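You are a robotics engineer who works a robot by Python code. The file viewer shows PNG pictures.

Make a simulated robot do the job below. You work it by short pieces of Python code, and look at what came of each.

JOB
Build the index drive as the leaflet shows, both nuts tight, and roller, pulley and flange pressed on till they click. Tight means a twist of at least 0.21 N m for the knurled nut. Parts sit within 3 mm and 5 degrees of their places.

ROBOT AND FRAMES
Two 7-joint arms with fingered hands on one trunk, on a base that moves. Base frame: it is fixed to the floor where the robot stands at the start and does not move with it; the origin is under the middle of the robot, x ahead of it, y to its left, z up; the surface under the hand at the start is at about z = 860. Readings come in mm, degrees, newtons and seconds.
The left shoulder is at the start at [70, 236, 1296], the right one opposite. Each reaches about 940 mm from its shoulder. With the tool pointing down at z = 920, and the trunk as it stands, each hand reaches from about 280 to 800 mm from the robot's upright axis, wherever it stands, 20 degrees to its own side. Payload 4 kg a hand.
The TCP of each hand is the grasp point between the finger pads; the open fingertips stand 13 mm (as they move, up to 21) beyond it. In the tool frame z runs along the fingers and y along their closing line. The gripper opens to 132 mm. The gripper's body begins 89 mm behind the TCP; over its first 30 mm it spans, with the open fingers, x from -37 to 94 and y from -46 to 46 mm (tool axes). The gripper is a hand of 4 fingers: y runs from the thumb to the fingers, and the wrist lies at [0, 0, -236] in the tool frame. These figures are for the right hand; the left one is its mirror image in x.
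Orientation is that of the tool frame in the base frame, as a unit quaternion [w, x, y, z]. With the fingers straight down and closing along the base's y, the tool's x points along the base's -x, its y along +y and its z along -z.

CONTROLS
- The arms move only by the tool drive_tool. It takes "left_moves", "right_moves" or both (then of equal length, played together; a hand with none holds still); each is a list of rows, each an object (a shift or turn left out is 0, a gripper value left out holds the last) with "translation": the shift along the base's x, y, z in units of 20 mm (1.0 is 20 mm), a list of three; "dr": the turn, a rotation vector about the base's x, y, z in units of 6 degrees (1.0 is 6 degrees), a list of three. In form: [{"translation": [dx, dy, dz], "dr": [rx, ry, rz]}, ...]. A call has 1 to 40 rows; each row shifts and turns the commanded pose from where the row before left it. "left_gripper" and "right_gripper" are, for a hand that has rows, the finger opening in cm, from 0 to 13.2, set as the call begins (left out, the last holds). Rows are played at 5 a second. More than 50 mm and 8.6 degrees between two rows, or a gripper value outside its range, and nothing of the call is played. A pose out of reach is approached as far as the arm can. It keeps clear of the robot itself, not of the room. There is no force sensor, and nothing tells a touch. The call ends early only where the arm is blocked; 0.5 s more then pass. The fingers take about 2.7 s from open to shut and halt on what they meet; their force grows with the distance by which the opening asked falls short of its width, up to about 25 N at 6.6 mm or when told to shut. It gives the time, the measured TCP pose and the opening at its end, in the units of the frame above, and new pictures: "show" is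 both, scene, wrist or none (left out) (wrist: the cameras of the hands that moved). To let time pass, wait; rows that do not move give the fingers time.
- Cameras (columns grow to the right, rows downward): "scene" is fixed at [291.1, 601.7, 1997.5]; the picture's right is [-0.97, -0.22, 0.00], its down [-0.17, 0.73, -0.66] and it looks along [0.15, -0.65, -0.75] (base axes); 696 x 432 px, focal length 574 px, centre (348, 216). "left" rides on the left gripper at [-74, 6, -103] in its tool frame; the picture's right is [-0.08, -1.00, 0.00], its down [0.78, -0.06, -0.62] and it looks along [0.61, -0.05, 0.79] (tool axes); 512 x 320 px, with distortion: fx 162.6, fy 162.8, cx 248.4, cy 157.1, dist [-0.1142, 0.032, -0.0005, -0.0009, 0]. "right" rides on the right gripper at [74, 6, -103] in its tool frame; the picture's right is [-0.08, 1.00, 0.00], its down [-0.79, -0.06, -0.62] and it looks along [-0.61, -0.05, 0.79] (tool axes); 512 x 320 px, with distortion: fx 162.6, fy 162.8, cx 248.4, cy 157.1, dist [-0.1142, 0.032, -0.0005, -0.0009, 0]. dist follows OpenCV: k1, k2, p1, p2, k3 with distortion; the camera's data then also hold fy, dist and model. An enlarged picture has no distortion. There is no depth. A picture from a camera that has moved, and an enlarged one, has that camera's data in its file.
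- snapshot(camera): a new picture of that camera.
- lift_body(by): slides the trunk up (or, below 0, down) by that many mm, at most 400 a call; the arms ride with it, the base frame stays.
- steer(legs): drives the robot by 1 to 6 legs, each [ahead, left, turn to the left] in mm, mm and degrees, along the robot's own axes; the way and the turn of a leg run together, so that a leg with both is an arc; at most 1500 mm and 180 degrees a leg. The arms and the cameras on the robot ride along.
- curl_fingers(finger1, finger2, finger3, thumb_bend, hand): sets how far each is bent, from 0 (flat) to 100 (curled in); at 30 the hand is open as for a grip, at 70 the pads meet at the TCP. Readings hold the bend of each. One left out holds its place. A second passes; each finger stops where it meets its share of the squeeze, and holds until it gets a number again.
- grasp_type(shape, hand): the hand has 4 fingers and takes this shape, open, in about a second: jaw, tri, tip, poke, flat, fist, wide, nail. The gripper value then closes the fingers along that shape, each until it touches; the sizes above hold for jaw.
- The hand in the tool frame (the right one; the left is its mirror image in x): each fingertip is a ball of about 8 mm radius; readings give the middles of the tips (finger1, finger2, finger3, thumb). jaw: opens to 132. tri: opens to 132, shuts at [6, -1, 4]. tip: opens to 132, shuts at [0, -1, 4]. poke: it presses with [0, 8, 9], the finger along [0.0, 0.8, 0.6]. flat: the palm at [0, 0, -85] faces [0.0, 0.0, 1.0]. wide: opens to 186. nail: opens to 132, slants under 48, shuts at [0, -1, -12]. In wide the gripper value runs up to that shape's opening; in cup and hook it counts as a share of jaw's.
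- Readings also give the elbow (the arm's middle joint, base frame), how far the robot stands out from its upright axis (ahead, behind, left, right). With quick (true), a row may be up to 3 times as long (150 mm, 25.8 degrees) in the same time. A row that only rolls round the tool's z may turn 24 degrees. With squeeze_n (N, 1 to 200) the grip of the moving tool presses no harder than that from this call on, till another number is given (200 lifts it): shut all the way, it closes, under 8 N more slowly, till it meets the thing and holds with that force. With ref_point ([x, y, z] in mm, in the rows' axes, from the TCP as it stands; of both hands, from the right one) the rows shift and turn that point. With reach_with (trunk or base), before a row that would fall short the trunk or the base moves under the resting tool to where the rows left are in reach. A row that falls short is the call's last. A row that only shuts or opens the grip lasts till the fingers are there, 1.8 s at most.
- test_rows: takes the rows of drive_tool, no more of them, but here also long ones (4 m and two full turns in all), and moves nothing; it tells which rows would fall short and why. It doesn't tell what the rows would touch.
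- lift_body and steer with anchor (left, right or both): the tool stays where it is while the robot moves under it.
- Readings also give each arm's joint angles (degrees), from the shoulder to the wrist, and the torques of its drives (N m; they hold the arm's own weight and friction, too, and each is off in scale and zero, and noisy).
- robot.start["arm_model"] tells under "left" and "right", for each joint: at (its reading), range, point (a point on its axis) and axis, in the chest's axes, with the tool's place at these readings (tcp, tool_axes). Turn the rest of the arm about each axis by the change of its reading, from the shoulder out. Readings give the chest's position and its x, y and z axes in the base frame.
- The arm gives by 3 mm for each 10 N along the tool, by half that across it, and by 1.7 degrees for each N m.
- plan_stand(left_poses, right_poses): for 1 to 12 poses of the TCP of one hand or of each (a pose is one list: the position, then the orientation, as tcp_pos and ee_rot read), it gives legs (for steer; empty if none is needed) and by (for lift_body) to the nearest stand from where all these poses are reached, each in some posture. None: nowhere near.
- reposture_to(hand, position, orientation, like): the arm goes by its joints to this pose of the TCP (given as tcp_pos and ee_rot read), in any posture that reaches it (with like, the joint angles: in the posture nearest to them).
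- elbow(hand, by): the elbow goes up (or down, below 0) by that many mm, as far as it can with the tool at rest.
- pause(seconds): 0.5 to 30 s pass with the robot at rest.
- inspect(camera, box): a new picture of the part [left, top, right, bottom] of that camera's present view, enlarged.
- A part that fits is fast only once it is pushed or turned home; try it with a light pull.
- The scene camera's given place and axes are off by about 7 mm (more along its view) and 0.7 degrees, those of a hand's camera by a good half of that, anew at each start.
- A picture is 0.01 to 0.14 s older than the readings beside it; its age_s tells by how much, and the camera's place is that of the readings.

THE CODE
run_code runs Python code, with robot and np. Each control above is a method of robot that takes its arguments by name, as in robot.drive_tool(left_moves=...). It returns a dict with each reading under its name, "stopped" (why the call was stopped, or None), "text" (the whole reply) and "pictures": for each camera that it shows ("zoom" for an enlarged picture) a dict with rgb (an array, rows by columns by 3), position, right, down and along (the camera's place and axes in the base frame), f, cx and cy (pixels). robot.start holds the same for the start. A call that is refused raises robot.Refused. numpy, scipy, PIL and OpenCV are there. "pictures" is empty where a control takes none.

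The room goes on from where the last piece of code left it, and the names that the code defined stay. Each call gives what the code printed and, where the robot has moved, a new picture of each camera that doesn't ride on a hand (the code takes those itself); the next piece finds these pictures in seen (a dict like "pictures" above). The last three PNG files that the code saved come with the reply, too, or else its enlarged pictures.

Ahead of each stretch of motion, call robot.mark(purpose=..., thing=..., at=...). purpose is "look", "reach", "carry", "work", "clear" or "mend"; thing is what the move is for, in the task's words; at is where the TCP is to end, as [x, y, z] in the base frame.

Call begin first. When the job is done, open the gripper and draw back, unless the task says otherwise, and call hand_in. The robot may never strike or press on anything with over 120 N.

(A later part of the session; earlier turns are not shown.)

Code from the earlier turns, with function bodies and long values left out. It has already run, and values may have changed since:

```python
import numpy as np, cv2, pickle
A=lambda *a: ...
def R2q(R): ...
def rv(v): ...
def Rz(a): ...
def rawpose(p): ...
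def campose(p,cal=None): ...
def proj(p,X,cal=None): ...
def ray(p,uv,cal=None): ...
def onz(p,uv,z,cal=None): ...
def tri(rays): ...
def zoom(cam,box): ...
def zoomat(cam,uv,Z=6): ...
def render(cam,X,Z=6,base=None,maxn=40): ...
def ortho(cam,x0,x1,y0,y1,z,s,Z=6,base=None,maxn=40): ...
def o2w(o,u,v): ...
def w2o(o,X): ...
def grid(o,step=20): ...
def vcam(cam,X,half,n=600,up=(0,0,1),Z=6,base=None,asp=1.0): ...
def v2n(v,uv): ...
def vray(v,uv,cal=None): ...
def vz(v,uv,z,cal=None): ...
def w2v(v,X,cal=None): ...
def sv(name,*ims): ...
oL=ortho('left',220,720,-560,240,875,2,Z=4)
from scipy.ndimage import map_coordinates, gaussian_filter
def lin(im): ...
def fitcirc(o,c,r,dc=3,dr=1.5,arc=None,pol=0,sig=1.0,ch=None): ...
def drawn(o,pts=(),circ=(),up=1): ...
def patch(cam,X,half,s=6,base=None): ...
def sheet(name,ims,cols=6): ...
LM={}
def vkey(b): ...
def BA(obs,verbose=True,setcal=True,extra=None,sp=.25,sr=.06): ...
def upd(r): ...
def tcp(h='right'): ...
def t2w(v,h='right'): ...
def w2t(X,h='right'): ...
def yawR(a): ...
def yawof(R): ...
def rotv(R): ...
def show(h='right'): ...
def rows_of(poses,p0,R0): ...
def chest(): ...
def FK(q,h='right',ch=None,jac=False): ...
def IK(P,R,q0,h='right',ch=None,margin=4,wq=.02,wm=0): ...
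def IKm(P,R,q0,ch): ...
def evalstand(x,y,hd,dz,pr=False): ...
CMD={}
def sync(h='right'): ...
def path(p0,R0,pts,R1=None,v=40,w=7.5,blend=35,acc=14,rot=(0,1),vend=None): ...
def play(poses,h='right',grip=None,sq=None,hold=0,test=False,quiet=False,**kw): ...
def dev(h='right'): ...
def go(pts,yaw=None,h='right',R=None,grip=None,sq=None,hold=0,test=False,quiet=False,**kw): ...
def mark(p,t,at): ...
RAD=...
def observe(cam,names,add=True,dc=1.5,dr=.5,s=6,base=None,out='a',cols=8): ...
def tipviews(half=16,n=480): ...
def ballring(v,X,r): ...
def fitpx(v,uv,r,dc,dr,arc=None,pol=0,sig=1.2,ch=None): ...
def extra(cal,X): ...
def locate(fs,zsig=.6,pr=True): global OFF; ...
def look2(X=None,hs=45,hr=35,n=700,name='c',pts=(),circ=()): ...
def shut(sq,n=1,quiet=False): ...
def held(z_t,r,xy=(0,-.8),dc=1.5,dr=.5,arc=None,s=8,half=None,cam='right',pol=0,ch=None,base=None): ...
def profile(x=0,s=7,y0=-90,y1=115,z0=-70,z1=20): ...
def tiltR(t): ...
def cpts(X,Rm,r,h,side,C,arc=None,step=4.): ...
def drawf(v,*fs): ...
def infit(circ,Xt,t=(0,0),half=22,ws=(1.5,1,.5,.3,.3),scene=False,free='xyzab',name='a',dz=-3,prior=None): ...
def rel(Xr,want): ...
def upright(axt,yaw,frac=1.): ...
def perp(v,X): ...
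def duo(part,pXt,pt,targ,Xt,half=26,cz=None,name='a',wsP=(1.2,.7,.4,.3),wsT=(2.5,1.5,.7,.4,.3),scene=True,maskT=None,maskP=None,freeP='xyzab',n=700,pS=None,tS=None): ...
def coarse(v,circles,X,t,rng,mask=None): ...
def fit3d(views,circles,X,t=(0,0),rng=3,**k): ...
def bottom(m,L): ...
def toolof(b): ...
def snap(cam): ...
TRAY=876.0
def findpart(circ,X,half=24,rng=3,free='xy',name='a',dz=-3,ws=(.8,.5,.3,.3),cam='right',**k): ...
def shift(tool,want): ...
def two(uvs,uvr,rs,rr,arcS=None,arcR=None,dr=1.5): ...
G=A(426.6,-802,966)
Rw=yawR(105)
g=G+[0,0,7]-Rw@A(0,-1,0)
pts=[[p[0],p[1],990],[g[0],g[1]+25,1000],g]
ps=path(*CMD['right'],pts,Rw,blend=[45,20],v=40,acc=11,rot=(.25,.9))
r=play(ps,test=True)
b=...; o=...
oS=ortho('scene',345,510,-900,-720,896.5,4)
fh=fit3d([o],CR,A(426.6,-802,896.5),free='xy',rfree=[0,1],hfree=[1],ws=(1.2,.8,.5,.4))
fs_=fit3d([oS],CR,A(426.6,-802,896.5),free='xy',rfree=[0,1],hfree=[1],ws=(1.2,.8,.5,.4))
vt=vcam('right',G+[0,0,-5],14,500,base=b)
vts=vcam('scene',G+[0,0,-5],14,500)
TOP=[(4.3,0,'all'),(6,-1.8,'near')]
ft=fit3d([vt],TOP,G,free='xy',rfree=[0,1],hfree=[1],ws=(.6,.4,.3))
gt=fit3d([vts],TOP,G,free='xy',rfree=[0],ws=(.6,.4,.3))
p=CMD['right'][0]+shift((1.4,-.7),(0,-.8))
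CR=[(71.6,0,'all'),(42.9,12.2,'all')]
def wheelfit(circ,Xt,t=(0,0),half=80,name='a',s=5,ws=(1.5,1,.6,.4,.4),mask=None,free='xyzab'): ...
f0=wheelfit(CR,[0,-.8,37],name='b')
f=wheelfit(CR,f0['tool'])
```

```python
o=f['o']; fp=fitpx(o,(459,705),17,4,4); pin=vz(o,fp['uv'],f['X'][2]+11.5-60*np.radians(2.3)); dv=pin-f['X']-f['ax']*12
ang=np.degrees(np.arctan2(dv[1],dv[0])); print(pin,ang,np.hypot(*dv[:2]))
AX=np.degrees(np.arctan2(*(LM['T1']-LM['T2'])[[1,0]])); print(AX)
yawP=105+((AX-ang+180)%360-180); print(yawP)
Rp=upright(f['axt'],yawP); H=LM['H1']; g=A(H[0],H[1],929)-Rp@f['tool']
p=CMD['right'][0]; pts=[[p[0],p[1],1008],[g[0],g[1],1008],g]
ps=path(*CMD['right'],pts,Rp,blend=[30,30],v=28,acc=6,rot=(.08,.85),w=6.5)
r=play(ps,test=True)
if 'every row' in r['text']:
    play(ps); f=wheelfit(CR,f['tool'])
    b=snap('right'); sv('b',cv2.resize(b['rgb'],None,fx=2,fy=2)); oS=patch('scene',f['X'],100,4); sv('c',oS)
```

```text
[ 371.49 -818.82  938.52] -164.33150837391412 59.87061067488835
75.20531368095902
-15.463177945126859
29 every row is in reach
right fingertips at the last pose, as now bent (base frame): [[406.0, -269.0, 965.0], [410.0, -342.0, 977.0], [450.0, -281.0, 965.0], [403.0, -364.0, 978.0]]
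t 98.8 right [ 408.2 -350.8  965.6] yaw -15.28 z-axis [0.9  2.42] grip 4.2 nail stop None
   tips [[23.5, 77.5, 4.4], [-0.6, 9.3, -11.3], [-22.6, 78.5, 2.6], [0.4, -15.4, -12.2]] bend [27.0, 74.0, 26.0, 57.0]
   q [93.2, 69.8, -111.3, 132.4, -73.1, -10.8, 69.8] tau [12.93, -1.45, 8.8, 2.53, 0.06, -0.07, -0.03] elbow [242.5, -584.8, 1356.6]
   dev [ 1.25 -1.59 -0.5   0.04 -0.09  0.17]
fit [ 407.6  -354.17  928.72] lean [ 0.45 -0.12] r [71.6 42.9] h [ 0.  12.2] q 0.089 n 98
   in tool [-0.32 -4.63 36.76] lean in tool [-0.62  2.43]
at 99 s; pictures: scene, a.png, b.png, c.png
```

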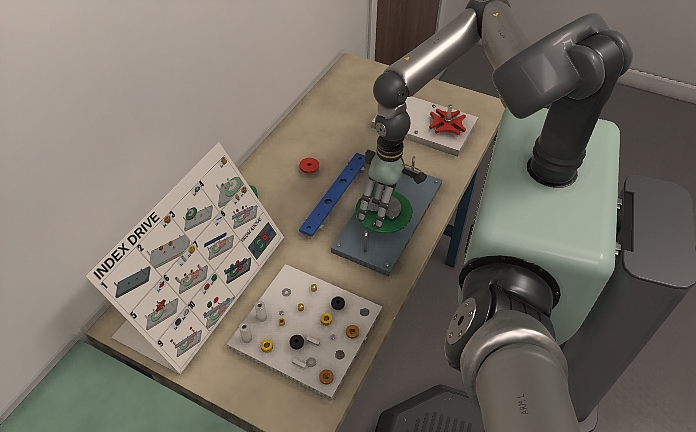

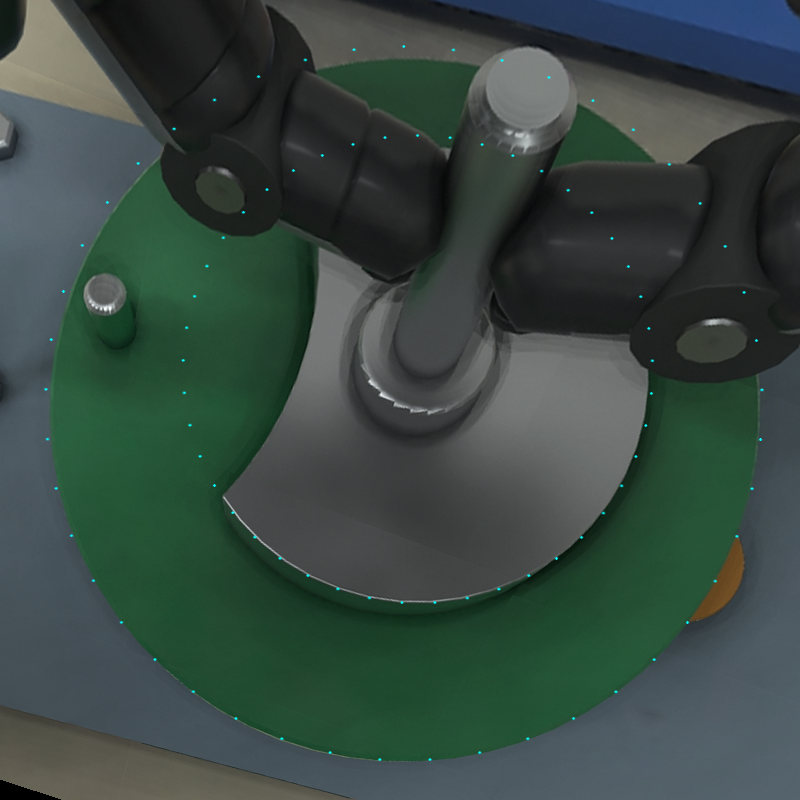

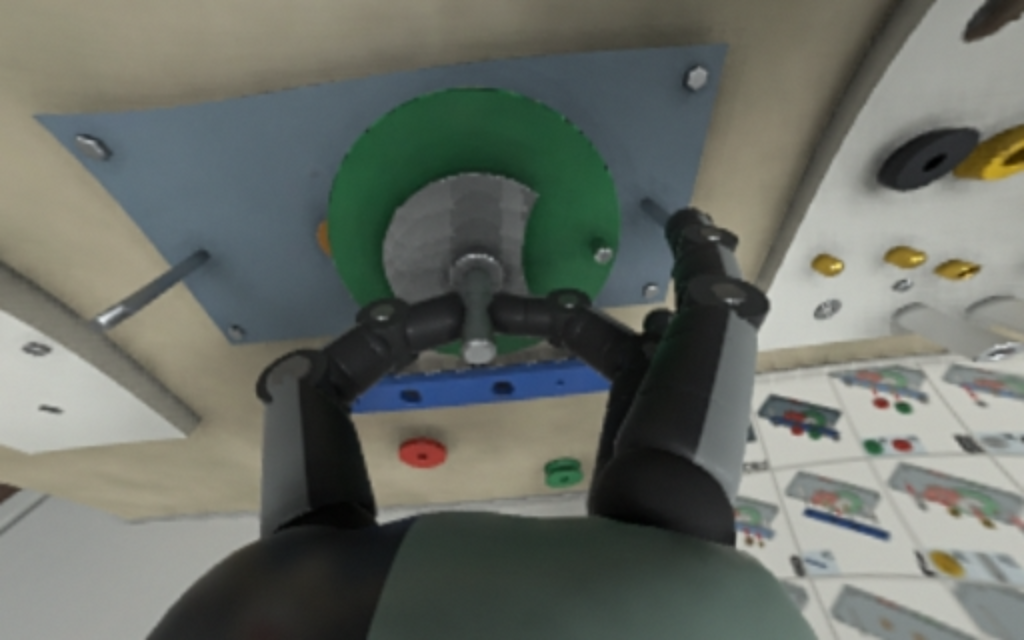

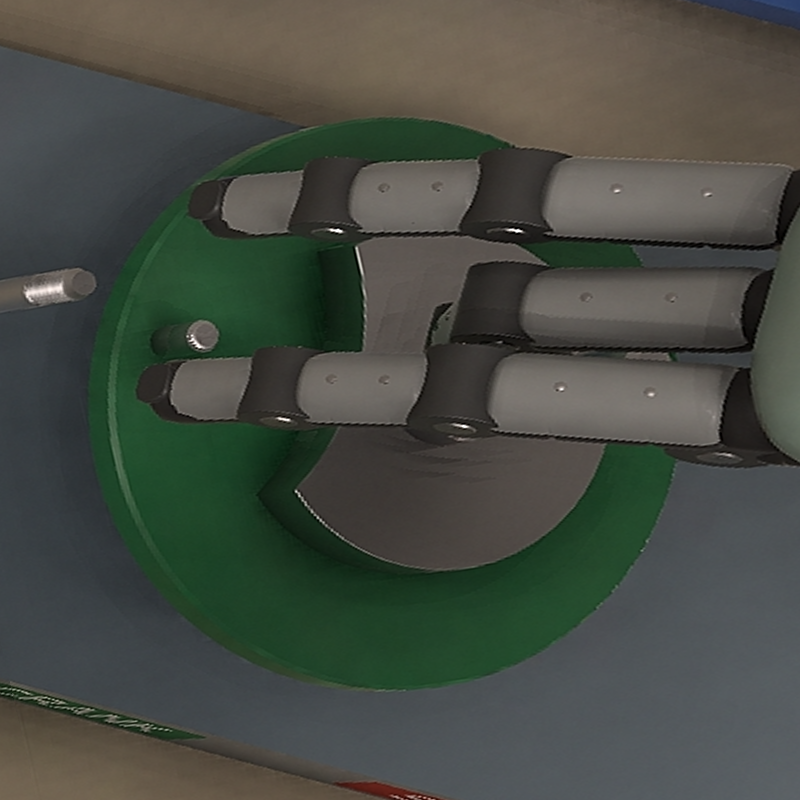

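```python
def multifit(views,circ,X,ts,**k):
    best=None
    for t in ts:
        ff=fit3d(views,circ,X,t,pr=False,**k); sc=0
        for v in views:
            im=gaussian_filter(lin(v['rgb']),(1.3,1.3,0)); g=np.linalg.norm(np.hypot(*np.gradient(im,axis=(0,1))),axis=-1)
            for (c,r,Rm),cc in zip(ff['cs'],circ):
                a=cpts(ff['X'],Rm,r,0,cc[2],campose(v['base'])[0],step=2.); uv=w2v(v,c+r*np.stack([np.cos(a),np.sin(a),0*a],-1)@Rm.T)
                sc+=np.sqrt(np.minimum(map_coordinates(g,[uv[:,1]-.5,uv[:,0]-.5],order=1),.08)).sum()
        if best is None or sc>best[0]: best=(sc,ff)
    ff=best[1]; print('multi',ff['X'],ff['t'],round(best[0],1)); return ff
TS=[(a,b_) for a in (-3,0,3) for b_ in (-3,0,3)]
b=snap('right'); o=patch('right',f['X'],80,5,b)
CR3=CR+[(4.25,68.5,'all'),(11.6,19.7,'near')]
f=multifit([o],CR3,f['X'],TS,ws=(2.5,1.5,1,.6,.4),rng=4); f['tool']=w2t(f['X']); f['axt']=f['ax']@tcp()[1]; print(f['tool'],np.degrees(f['axt'][:2]))
g=fit3d([oS],[(71.3,0,'all'),(42.9,12.2,'all')],f['X'],f['t'],free='xy',ws=(1.2,.8,.5,.4))
sv('b',drawf(o,f),drawf(oS,g))
RAD['N2']=4.2
fs=observe('right',['T2','bH1','bH2','bO1','N2'],dc=2.5,add=False,base=b); locate(fs)
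```

```text
multi [ 407.51 -354.4   926.64] [0.97 0.55] 134.1
[-0.29 -4.96 38.82] [-0.95  3.21]
fit [ 407.   -354.52  926.64] lean [0.97 0.55] r [71.3 42.9] h [ 0.  12.2] q 0.157 n 112
T2 right [ 359.86 -532.84  956.53] d [ 0.72 -0.35] r 2.95 q 0.02 good 0.97
bH1 right [ 561.61 -392.22  882.03] d [0.21 0.11] r 10.16 q 0.03 good 0.97
bH2 right [ 540.2  -474.14  882.24] d [0.43 0.13] r 10.17 q 0.03 good 0.96
bO1 right [ 574.56 -341.6   882.05] d [-0.25 -0.02] r 3.13 q 0.06 good 1.00
N2 right [462.96 -88.57 891.34] d [ 0.05 -1.05] r 4.24 q 0.04 good 1.00
true [ 407.33 -351.18  965.84] corr [-0.69 -0.08  0.2   0.1  -0.09 -0.01] OFF [ 0.38 -1.97 -0.26] res [0.24 0.34 0.33 0.84 0.23]
at 99 s; pictures: b.png, a.png
```

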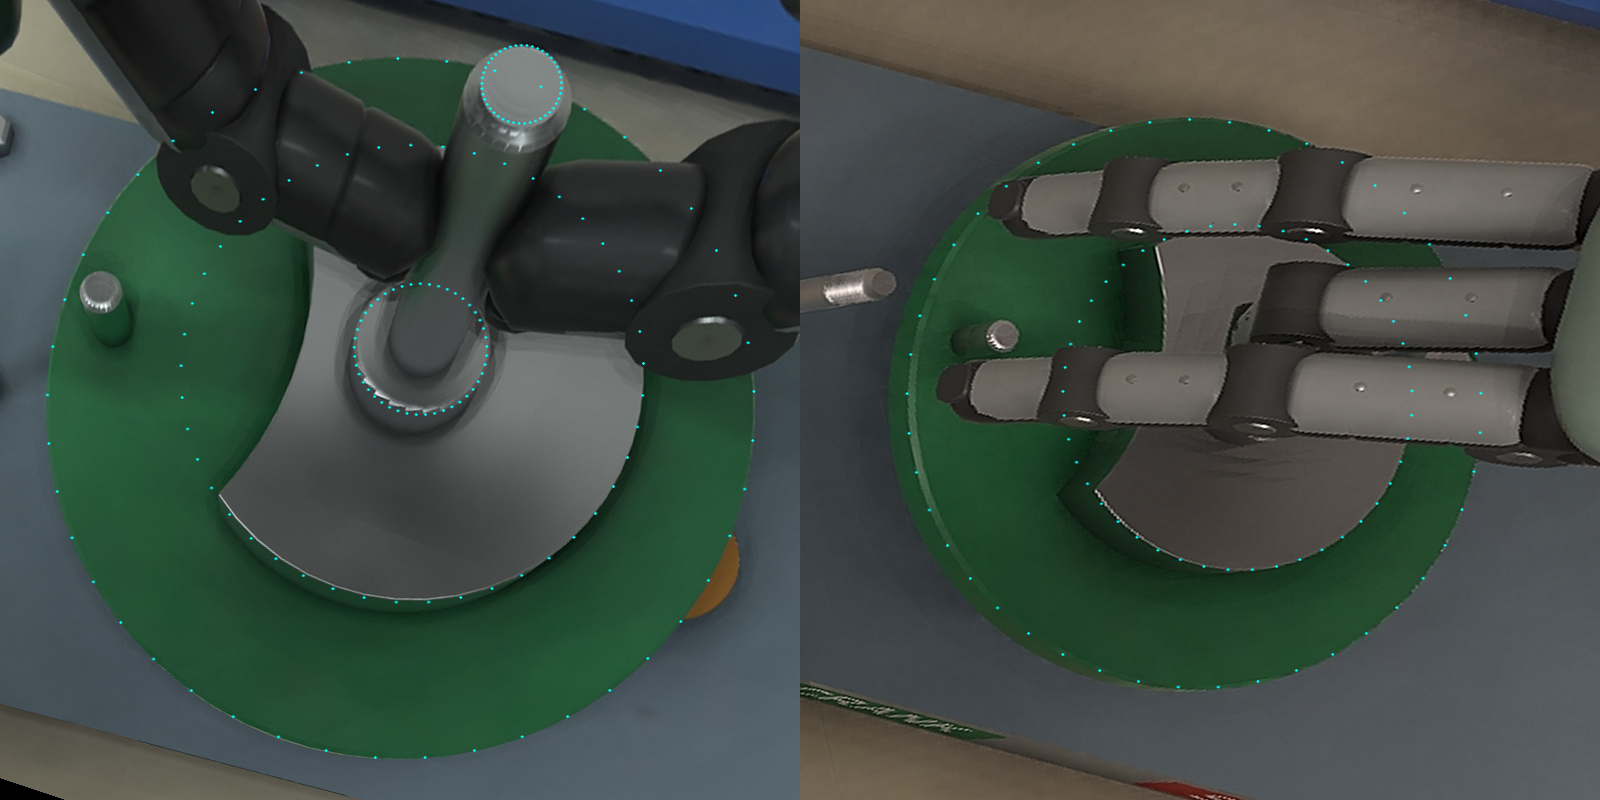

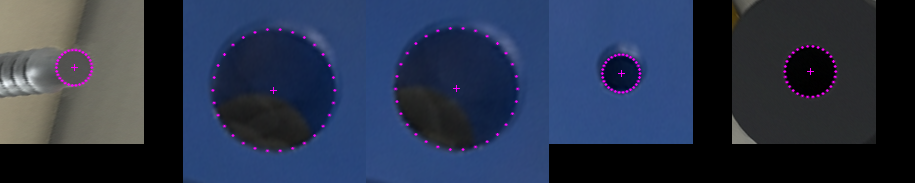

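```python
def aim(tool,axt,Xw,yaw=None):
    """commanded pose that puts the held part's reference point upright at Xw (map), from the true pose in locate.T/R"""
    Rt=locate.R; a=Rt@axt; c=np.cross(a,[0,0,1.]); dR=rv(np.degrees(c))
    if yaw is not None: dR=Rz(yaw)@dR
    return CMD['right'][0]+(A(Xw)-dR@Rt@tool-locate.T), dR@CMD['right'][1]
H=LM['H1']; g,Rg=aim(f['tool'],f['axt'],[H[0]+.1,H[1],922.8])
go(g,R=Rg,v=3,acc=3)
def wheelnow(circ,f,lms,H,L=28,sc=None,half=80):
    b=snap('right'); X=t2w(f['tool']); o=patch('right',X,half,5,b); t0=np.degrees((tcp()[1]@f['axt'])[:2])
    f=multifit([o],circ,X,[t0,t0+[1.5,0],t0-[1.5,0],t0+[0,1.5],t0-[0,1.5]],ws=(1.5,1,.6,.4),rng=3); f['tool']=w2t(f['X']); f['axt']=f['ax']@tcp()[1]
    fs=observe('right',lms,dc=2.5,add=False,base=b,out='b'); locate(fs); Xm=locate.T+locate.R@f['tool']; ax=locate.R@f['axt']
    oS=patch('scene',Xm,half+15,4); g=fit3d([oS],sc or circ,Xm,np.degrees(ax[:2]),free='xy',ws=(1.2,.8,.5,.4),rng=2)
    f['Xm']=Xm; f['o']=o; f['oS']=oS; print('tool',f['tool'],'map',Xm,'scene',g['X'],'lean',np.degrees(ax[:2]),'end off: hand',(Xm-L*ax-H)[:2],'scene',(g['X']-L*ax-H)[:2]); sv('a',drawf(o,f),drawf(oS,g)); return f
CRS=[(71.3,0,'all'),(42.9,12.2,'all')]
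f=wheelnow(CR3,f,['T2','bH1','bH2','bO1'],H,sc=CRS)
```

```text
t 99.7 right [ 407.1 -348.2  961.6] yaw -15.38 z-axis [1.39 2.59] grip 4.2 nail stop None
   tips [[23.5, 77.5, 4.4], [-0.6, 9.3, -11.3], [-22.6, 78.5, 2.6], [0.4, -15.4, -12.2]] bend [27.0, 74.0, 26.0, 57.0]
   q [92.5, 70.1, -111.5, 132.9, -72.1, -12.1, 69.8] tau [11.49, -2.54, 9.03, 2.46, 0.26, -0.12, -0.04] elbow [241.2, -584.8, 1350.0]
   dev [ 0.5  -1.71 -0.49 -0.25  0.31  0.05]
multi [ 404.57 -350.57  922.57] [0.65 0.05] 135.4
T2 right [ 357.89 -530.54  956.53] d [-1.25  1.94] r 2.93 q 0.02 good 0.95
bH1 right [ 558.93 -391.05  882.03] d [-2.47  1.28] r 10.09 q 0.04 good 0.92
bH2 right [ 537.31 -472.55  882.24] d [-2.46  1.72] r 10.08 q 0.04 good 0.95
bO1 right [ 572.1  -340.72  882.05] d [-2.72  0.86] r 3.14 q 0.05 good 0.97
true [ 406.08 -348.39  962.21] corr [ 1.12 -0.76  0.67 -0.02 -0.12 -0.01] OFF [-0.52 -1.9   0.13] res [0.14 0.55 0.33 0.55]
fit [ 406.34 -351.76  923.24] lean [0.52 0.08] r [71.3 42.9] h [ 0.  12.2] q 0.161 n 110
tool [ 0.14 -4.86 38.79] map [ 405.77 -351.35  923.24] scene [ 406.34 -351.76  923.24] lean [0.52 0.08] end off: hand [-1.53 -0.01] scene [-0.96 -0.41]
at 100 s; pictures: scene, b.png, a.png
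```

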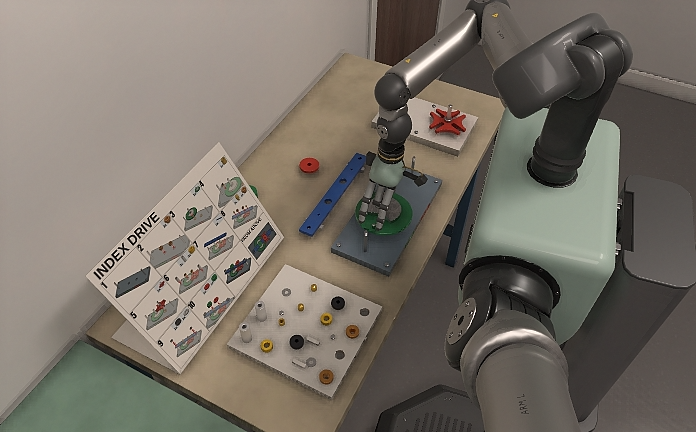

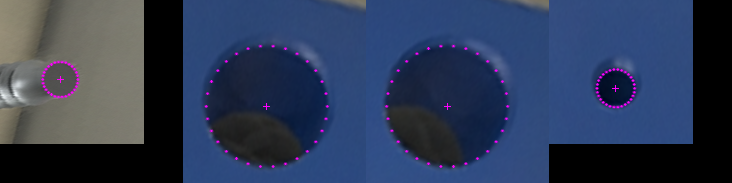

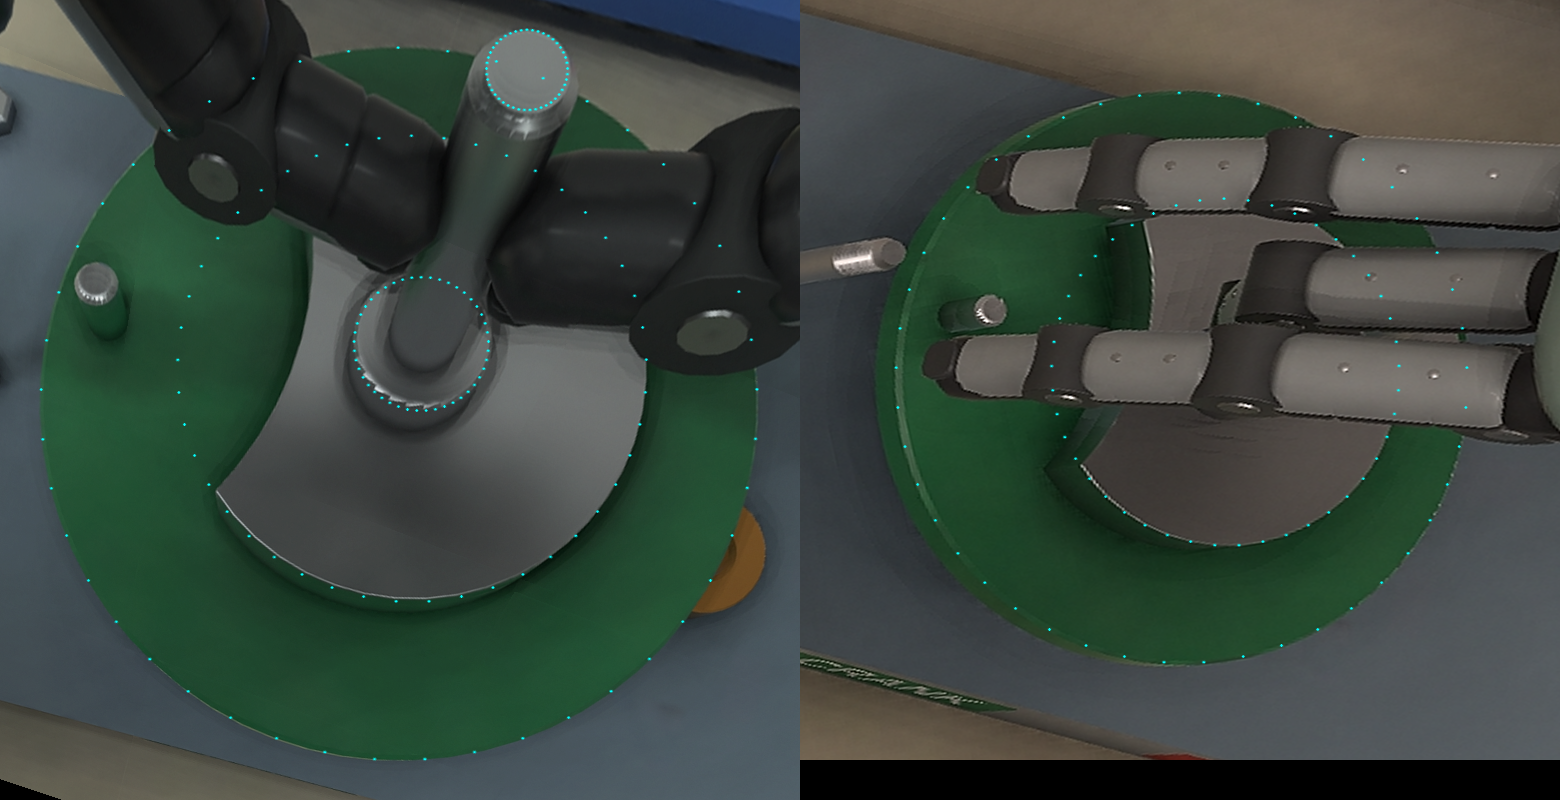

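```python
p=CMD['right'][0]+[1.0,.1,0]
go([p+[0,0,-2],p+[0,0,-13]],v=3,acc=2,blend=1)
ff=wheelfit(CR3,f['tool'],ws=(1,.6,.4))
if dev()[2]<1.5 and ff['tool'][2]>37.8:
    go(p+[0,0,-26],v=3.5,acc=2)
    ff=wheelfit(CR3,f['tool'],ws=(1,.6,.4))
```

```text
t 101.1 right [ 407.  -348.3  949.1] yaw -15.27 z-axis [1.37 2.47] grip 4.2 nail stop None
   tips [[23.5, 77.5, 4.4], [-0.6, 9.3, -11.3], [-22.6, 78.5, 2.6], [0.4, -15.4, -12.2]] bend [27.0, 74.0, 26.0, 57.0]
   q [90.6, 69.4, -112.0, 131.4, -70.4, -13.6, 68.6] tau [11.68, -1.44, 8.76, 2.89, 0.26, -0.09, -0.08] elbow [246.2, -585.6, 1348.2]
   dev [-0.6  -1.91  0.01 -0.36  0.32  0.16]
fit [ 406.64 -349.72  910.87] lean [-0.05  0.31] r [71.6  42.9   4.25 11.6 ] h [ 0.  12.2 68.5 19.7] q 0.115 n 181
   in tool [-0.06 -4.9  38.27] lean in tool [-0.63  3.12]
t 102.5 right [ 407.  -347.6  936.9] yaw -15.15 z-axis [1.6  2.45] grip 4.3 nail stop None
   tips [[23.5, 77.5, 4.4], [-0.6, 9.3, -11.3], [-22.6, 78.5, 2.6], [0.4, -15.4, -12.2]] bend [27.0, 74.0, 26.0, 57.0]
   q [88.9, 68.9, -112.5, 130.3, -68.8, -15.1, 67.5] tau [10.46, -1.51, 7.21, 2.64, 0.39, -0.03, -0.05] elbow [245.9, -579.6, 1343.4]
   dev [-0.6  -1.21  0.81 -0.4   0.09  0.27]
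fit [ 406.08 -350.43  899.33] lean [-0.01  0.47] r [71.6  42.9   4.25 11.6 ] h [ 0.  12.2 68.5 19.7] q 0.116 n 182
   in tool [-0.39 -5.23 38.56] lean in tool [-0.68  3.3 ]
at 103 s; pictures: scene, a.png
```

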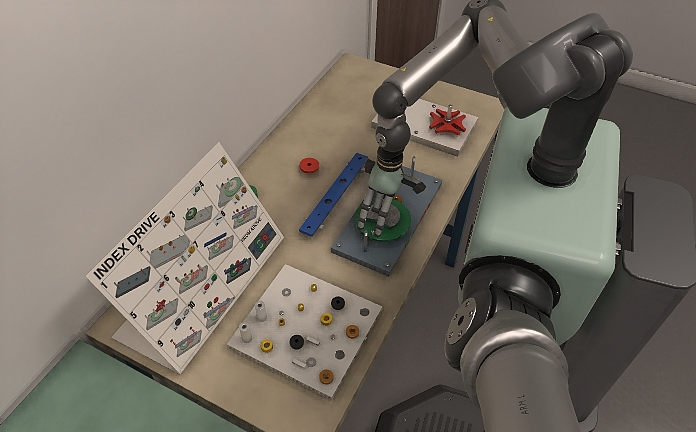

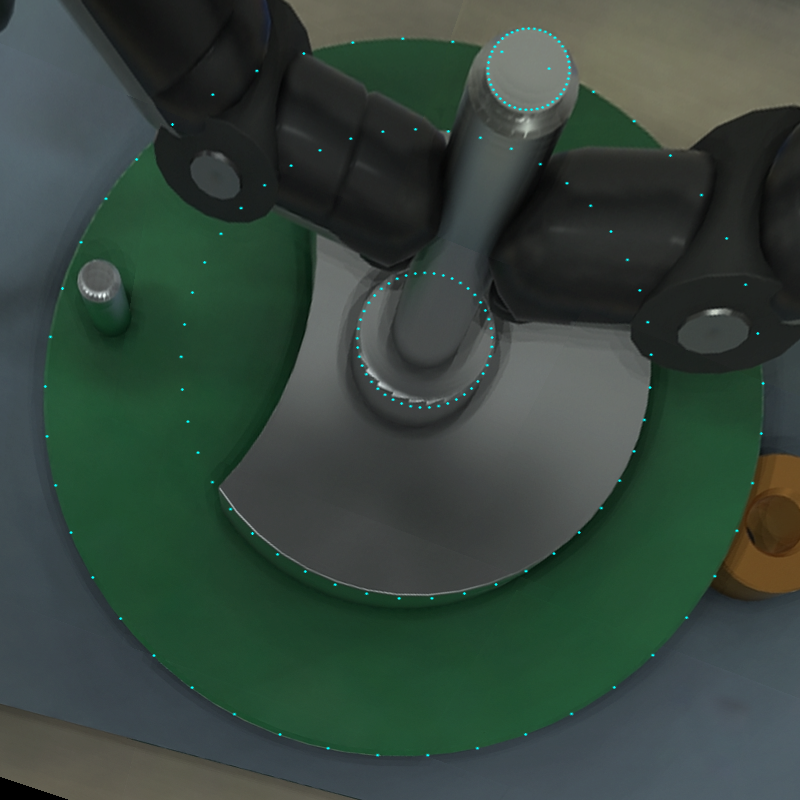

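```python
go(CMD['right'][0]+[0,0,-2],v=2)
mark('clear','crank wheel',CMD['right'][0]+[0,0,50]); play([CMD['right']],grip=30,sq=200,hold=1)
f=wheelnow(CR3,ff,['T2','bH1','bH2','bO1'],H,sc=CRS)
o=f['o']; X=f['X']+rv([0,0,AX])@A(60,0,11.8); fp=fitpx(o,w2v(o,X),18,10,4); pin=vz(o,fp['uv'],X[2]); dv=pin-f['X']; print(np.degrees(np.arctan2(dv[1],dv[0])),np.hypot(*dv[:2]))
```

```text
t 102.9 right [ 407.1 -347.7  936.6] yaw -15.15 z-axis [1.6  2.45] grip 4.7 nail stop None
   tips [[23.5, 77.5, 4.4], [-0.6, 9.3, -11.3], [-22.6, 78.5, 2.6], [0.4, -15.4, -12.2]] bend [27.0, 74.0, 26.0, 57.0]
   q [88.8, 68.9, -112.5, 130.3, -68.7, -15.1, 67.4] tau [9.55, -1.01, 7.49, 2.2, 0.43, -0.15, -0.05] elbow [245.9, -579.6, 1343.4]
   dev [-0.5  -1.31  2.51 -0.4   0.09  0.27]
t 104.7 right [ 408.5 -347.2  934.4] yaw -15.27 z-axis [1.43 2.93] grip 30.5 nail stop None
   tips [[23.5, 101.5, -11.7], [0.0, 23.8, -10.6], [-22.9, 102.1, -12.3], [-0.6, -24.9, -12.4]] bend [1.0, 66.0, 1.0, 50.0]
   q [88.4, 69.1, -112.5, 129.8, -68.1, -14.9, 66.7] tau [10.15, -0.6, 6.75, 2.64, 0.15, 0.01, -0.04] elbow [246.2, -580.9, 1340.7]
   dev [ 0.9  -0.81  0.31  0.09  0.26  0.17]
multi [ 407.85 -350.92  897.29] [1.16 0.09] 118.6
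T2 right [ 319.81 -550.96  956.53] d [-39.33 -18.47] r 47.70 q 0.01 good 0.07
bH1 right [ 560.54 -390.86  882.03] d [-0.86  1.47] r 10.06 q 0.03 good 0.91
bH2 right [ 539.09 -472.38  882.24] d [-0.68  1.89] r 10.08 q 0.04 good 0.99
bO1 right [ 573.62 -340.29  882.05] d [-1.19  1.28] r 3.16 q 0.04 good 0.87
true [ 427.85 -368.72  921.18] corr [ 20.04 -21.87 -13.6    1.63   0.26   5.51] OFF [ 20.25 -22.33 -12.91] res [ 2.09  1.95 68.07 27.75]
fit [ 429.61 -373.17  883.59] lean [ 1.48 -1.41] r [71.3 42.9] h [ 0.  12.2] q 0.162 n 75
tool [-0.73 -6.   37.22] map [ 428.05 -371.71  883.59] scene [ 429.61 -373.17  883.59] lean [ 1.48 -1.41] end off: hand [ 20.29 -19.63] scene [ 21.84 -21.09]
74.40608086379113 60.988971626128475
at 105 s; pictures: scene, b.png, a.png
```

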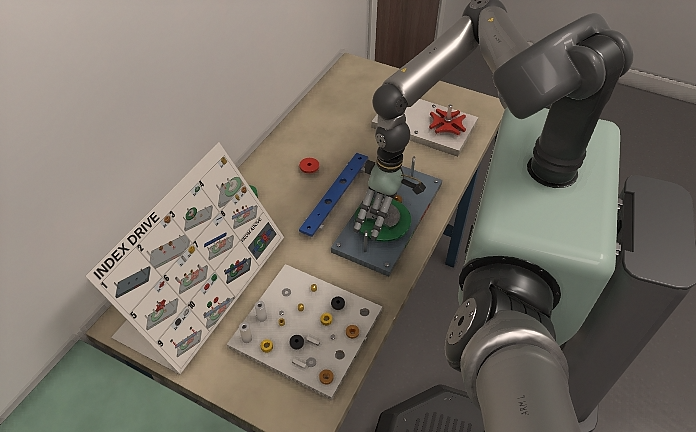

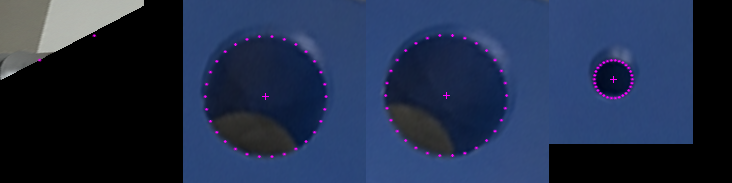

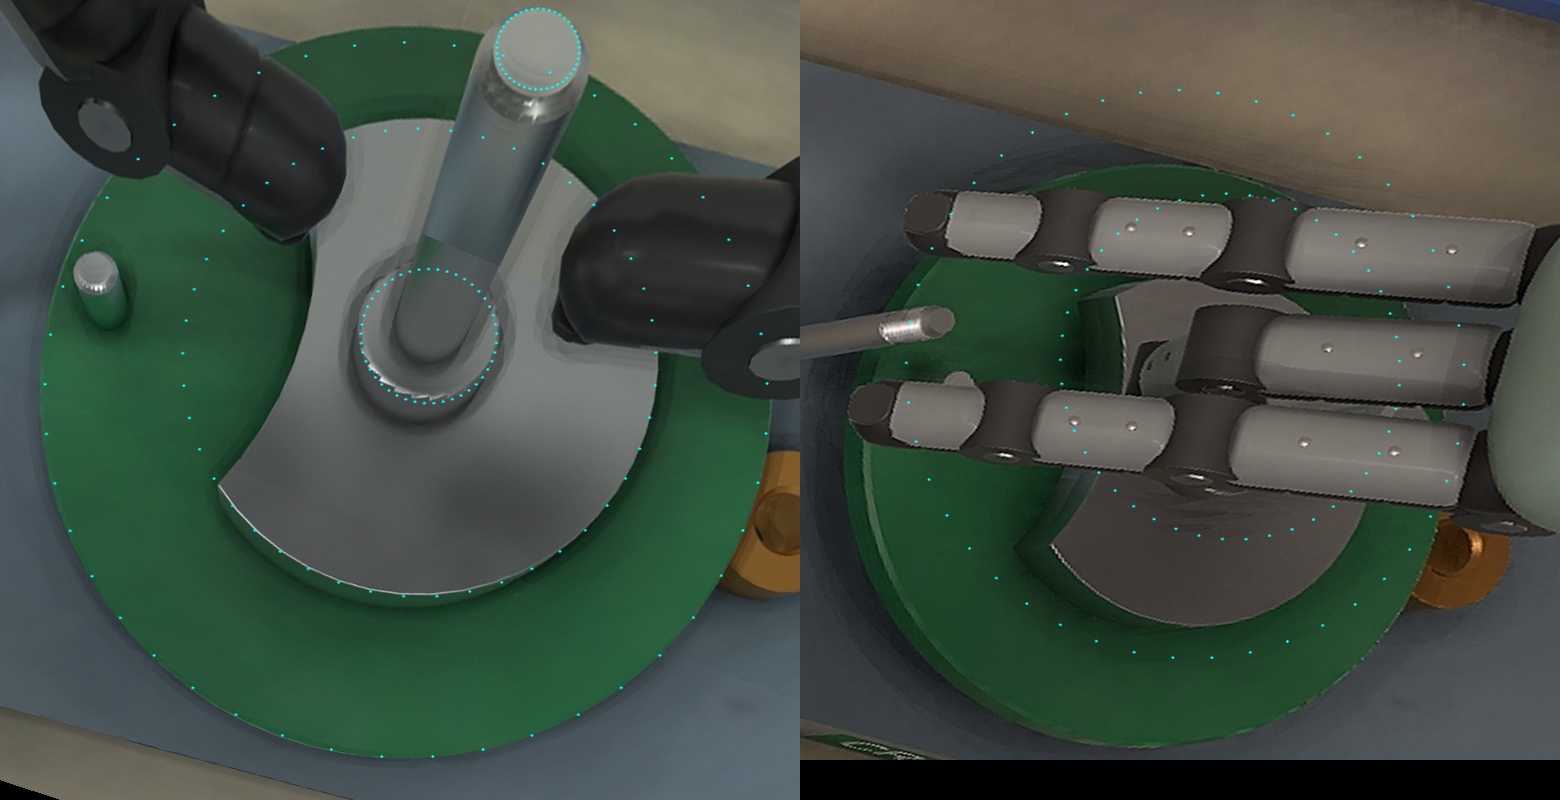

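```python
_locate=locate
def locate(fs,**k):
    fs=[f for f in (fs.values() if isinstance(fs,dict) else fs) if f['good']>.6 and f['q']<.08 and abs(f['r']-RAD[f['name']])<.6]
    return _locate(fs,**k)
oT=ortho('scene',370,700,-190,140,TRAY,4); grid(oT).save('a.png')
# start view of the left hand camera, for heights
oL2=dict(oL); print(oL['cal'])
def pick2(name,uvS,zg,r,guessL):
    return
Cs=campose(oT['base'])[0]; print(Cs)
```

```text
[0. 0. 0. 0. 0. 0.]
[ 292.7   604.58 1998.37]
at 105 s; pictures: a.png
```

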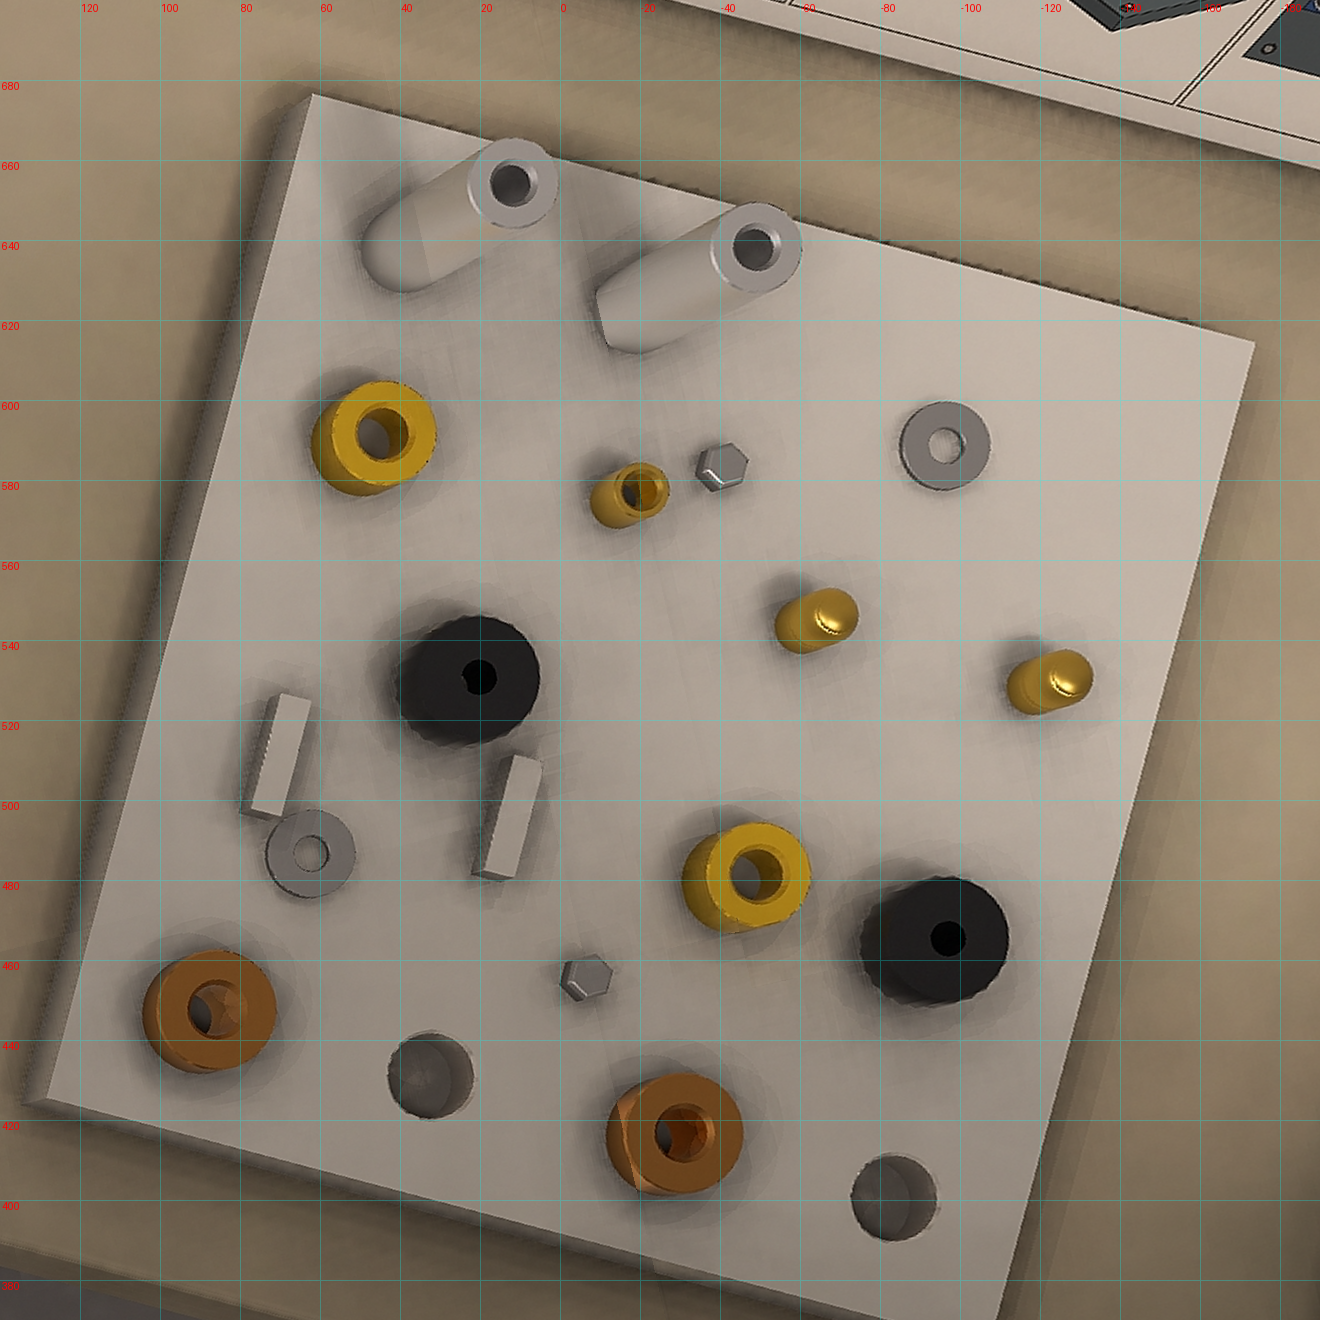

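```python
oT['fits']=[]
def topfit(uv,r,h,dr=.6):
    f=fitcirc(oT,o2w(oT,*uv),r,dc=1,dr=dr); X=vz(oT,f['uv'],TRAY+h); print(X,'r',f['k']*(1998.4-X[2]),f['q']); return X
LM['R']=topfit((641,490),6.6,11.5); LM['SP1']=topfit((756,247),11,51); LM['SP2']=topfit((513,184),11,51)
RAD.update(R=6.5,SP1=10.6,SP2=10.6)
Rw=yawR(135); g=A(LM['R'][0],LM['R'][1],897)-Rw@A(0,-.8,0)
p=CMD['right'][0]; pts=[[p[0],p[1],992],[g[0],g[1],985],g]
ps=path(*CMD['right'],pts,Rw,blend=[18,35],v=36,acc=10,rot=(.13,.84),w=8.3)
r=play(ps,test=True)
if 'every row' in r['text']:
    mark('reach','roller',g+[0,0,-24]); play(ps[:3],quiet=True) if False else None
    play(ps)
    b=snap('right'); va=vcam('right',LM['R']+[0,0,-3],14,600,base=b); vs=vcam('scene',LM['R']+[0,0,-3],14,600); sv('a',va,vs)
    sv('b',ortho('right',440,690,-140,90,TRAY+8,4,base=b,Z=3))
    oS=patch('scene',A(LM['H1'][0],LM['H1'][1],899),85,4); g=fit3d([oS],CRS+[(4.25,68.5,'all')],A(LM['H1'][0],LM['H1'][1],899),free='xyab',ws=(1.2,.8,.5,.4),rng=2); sv('c',drawf(oS,g))
```

```text
[574.91 -15.02 887.5 ] r 5.928019453475537 0.06762103142012421
[622.41 -19.36 927.  ] r 11.003476189275737 0.04625366608101267
[637.67  38.75 927.  ] r 10.901270243446415 0.05534208604720625
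30 every row is in reach
right fingertips at the last pose, as now bent (base frame): [[518.0, -104.0, 908.0], [558.0, -32.0, 907.0], [485.0, -72.0, 908.0], [591.0, 2.0, 908.0]]
t 111.0 right [573.4 -16.7 896.2] yaw 135.08 z-axis [-0.21  0.09] grip 30.5 nail stop None
   tips [[22.4, 102.8, -12.1], [0.0, 23.8, -10.6], [-23.6, 103.2, -12.1], [-0.6, -24.9, -12.4]] bend [1.0, 66.0, 1.0, 50.0]
   q [92.0, -3.1, -121.5, 82.3, -58.7, 6.1, -54.6] tau [19.24, -0.3, 7.68, -0.44, -0.05, -0.08, -0.01] elbow [479.7, -246.7, 1350.2]
   dev [-0.94 -1.11 -0.8   0.09  0.21  0.08]
fit [ 407.64 -351.9   899.  ] lean [-0.03  0.34] r [71.3  42.9   4.25] h [ 0.  12.2 68.5] q 0.108 n 198
at 111 s; pictures: scene, a.png, b.png, c.png
```

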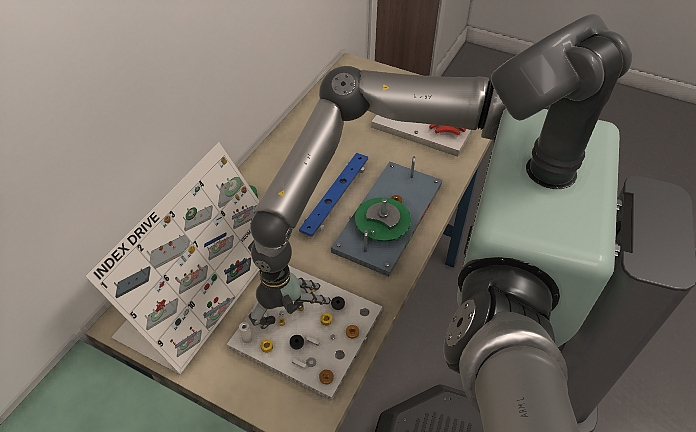

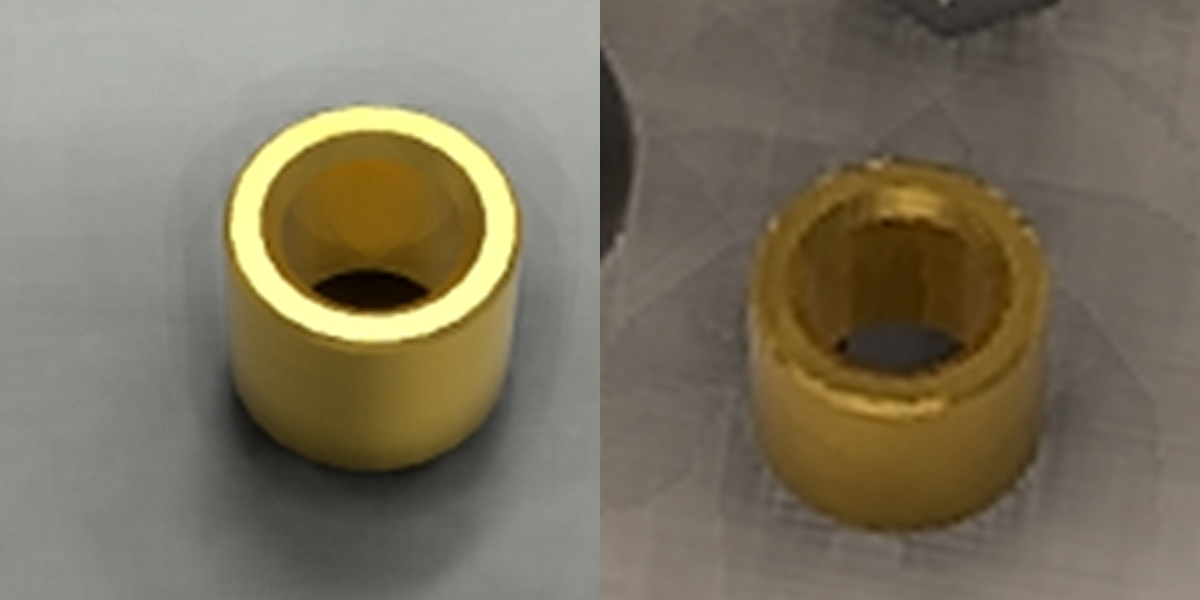

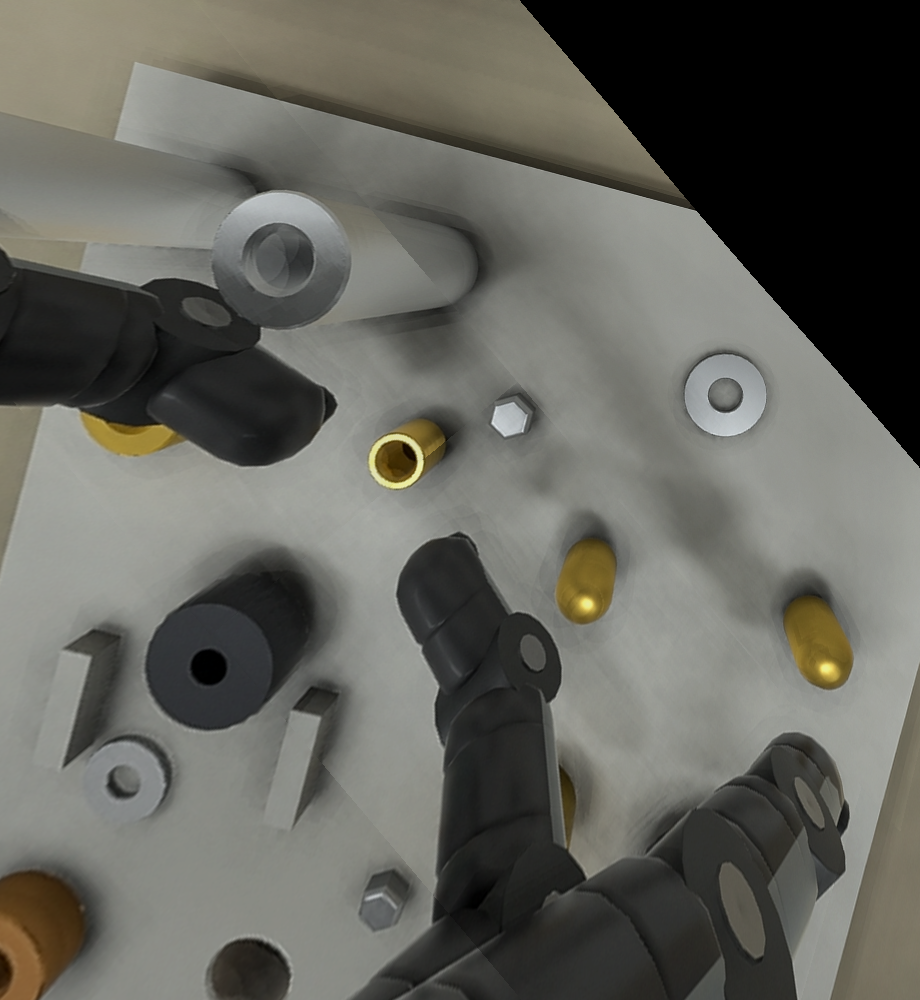

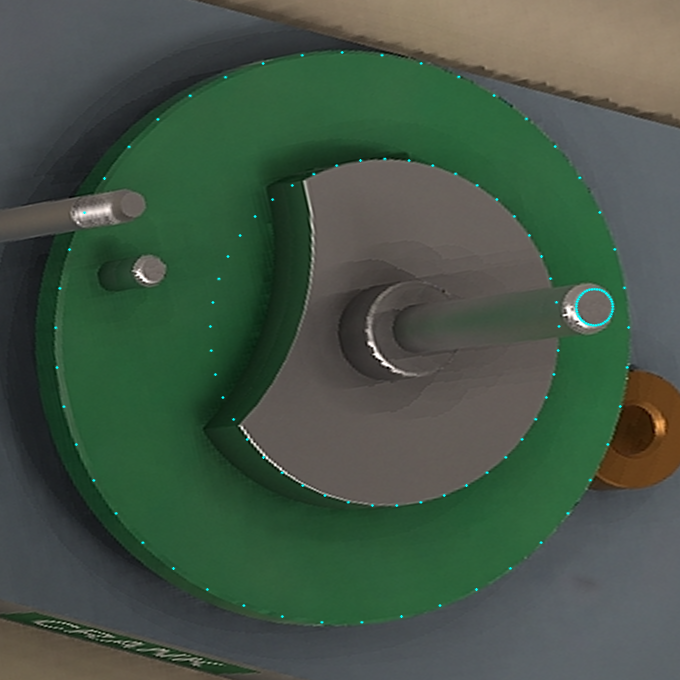

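```python
ROLL=[(5.2,0,'all'),(6.5,0,'all'),(7,-11,'nearn')]
g=fit3d([vs],[(5.2,0,'all'),(6.8,-.3,'far'),(7,-11,'nearn')],LM['R'],free='xy',hfree=[2],ws=(.6,.4,.3),rng=1)
f=fit3d([va],ROLL,LM['R']+[0,0,tcp()[0][2]-CMD['right'][0][2]],free='xy',rfree=[0,1],hfree=[2],ws=(.6,.4,.3)); f['tool']=w2t(f['X']); print(f['tool'],tcp()[0],CMD['right'][0])
sv('b',drawf(va,f),drawf(vs,g))
ROLL=[(f['r'][0],0,'all'),(f['r'][1],0,'all'),(7,f['h'][2],'nearn')]
p=CMD['right'][0]+shift(f['tool'],(0,-.8))
go([[p[0],p[1],891],[p[0],p[1],872.3]],grip=21,v=6,acc=3,blend=2)
f=findpart(ROLL,t2w([0,-.8,-14.5]),free='xyz',half=24)
```

```text
fit [574.56 -14.2  887.5 ] lean [0. 0.] r [5.2 6.8 7. ] h [  0.    -0.3  -10.93] q 0.054 n 141
fit [575.78 -10.59 886.64] lean [0. 0.] r [5.19 6.65 7.  ] h [  0.     0.   -11.11] q 0.019 n 203
[-2.63 -3.06  9.5 ] [575.52 -14.62 896.14] [574.34 -15.59 897.  ]
t 112.7 right [573.5 -11.3 872.5] yaw 135.08 z-axis [-0.06  0.15] grip 20.8 nail stop None
   tips [[22.4, 102.8, -12.1], [-0.1, 18.4, -11.6], [-23.6, 103.2, -12.1], [0.5, -20.4, -12.2]] bend [0.0, 70.0, 1.0, 53.0]
   q [89.3, -4.5, -122.9, 79.2, -57.3, 5.2, -55.7] tau [16.86, -1.08, 5.45, -0.62, 0.03, -0.19, -0.09] elbow [477.0, -236.3, 1334.3]
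   dev [-0.58  0.83  0.2   0.15  0.06  0.08]
fit [572.75 -11.38 886.59] lean [0. 0.] r [5.19 6.65 7.  ] h [  0.     0.   -11.11] q 0.035 n 207
   in tool [  0.17  -0.12 -13.83] tcp [572.5  -11.31 872.76] cmd [574.08 -12.13 872.3 ]
at 113 s; pictures: scene, b.png, a.png
```

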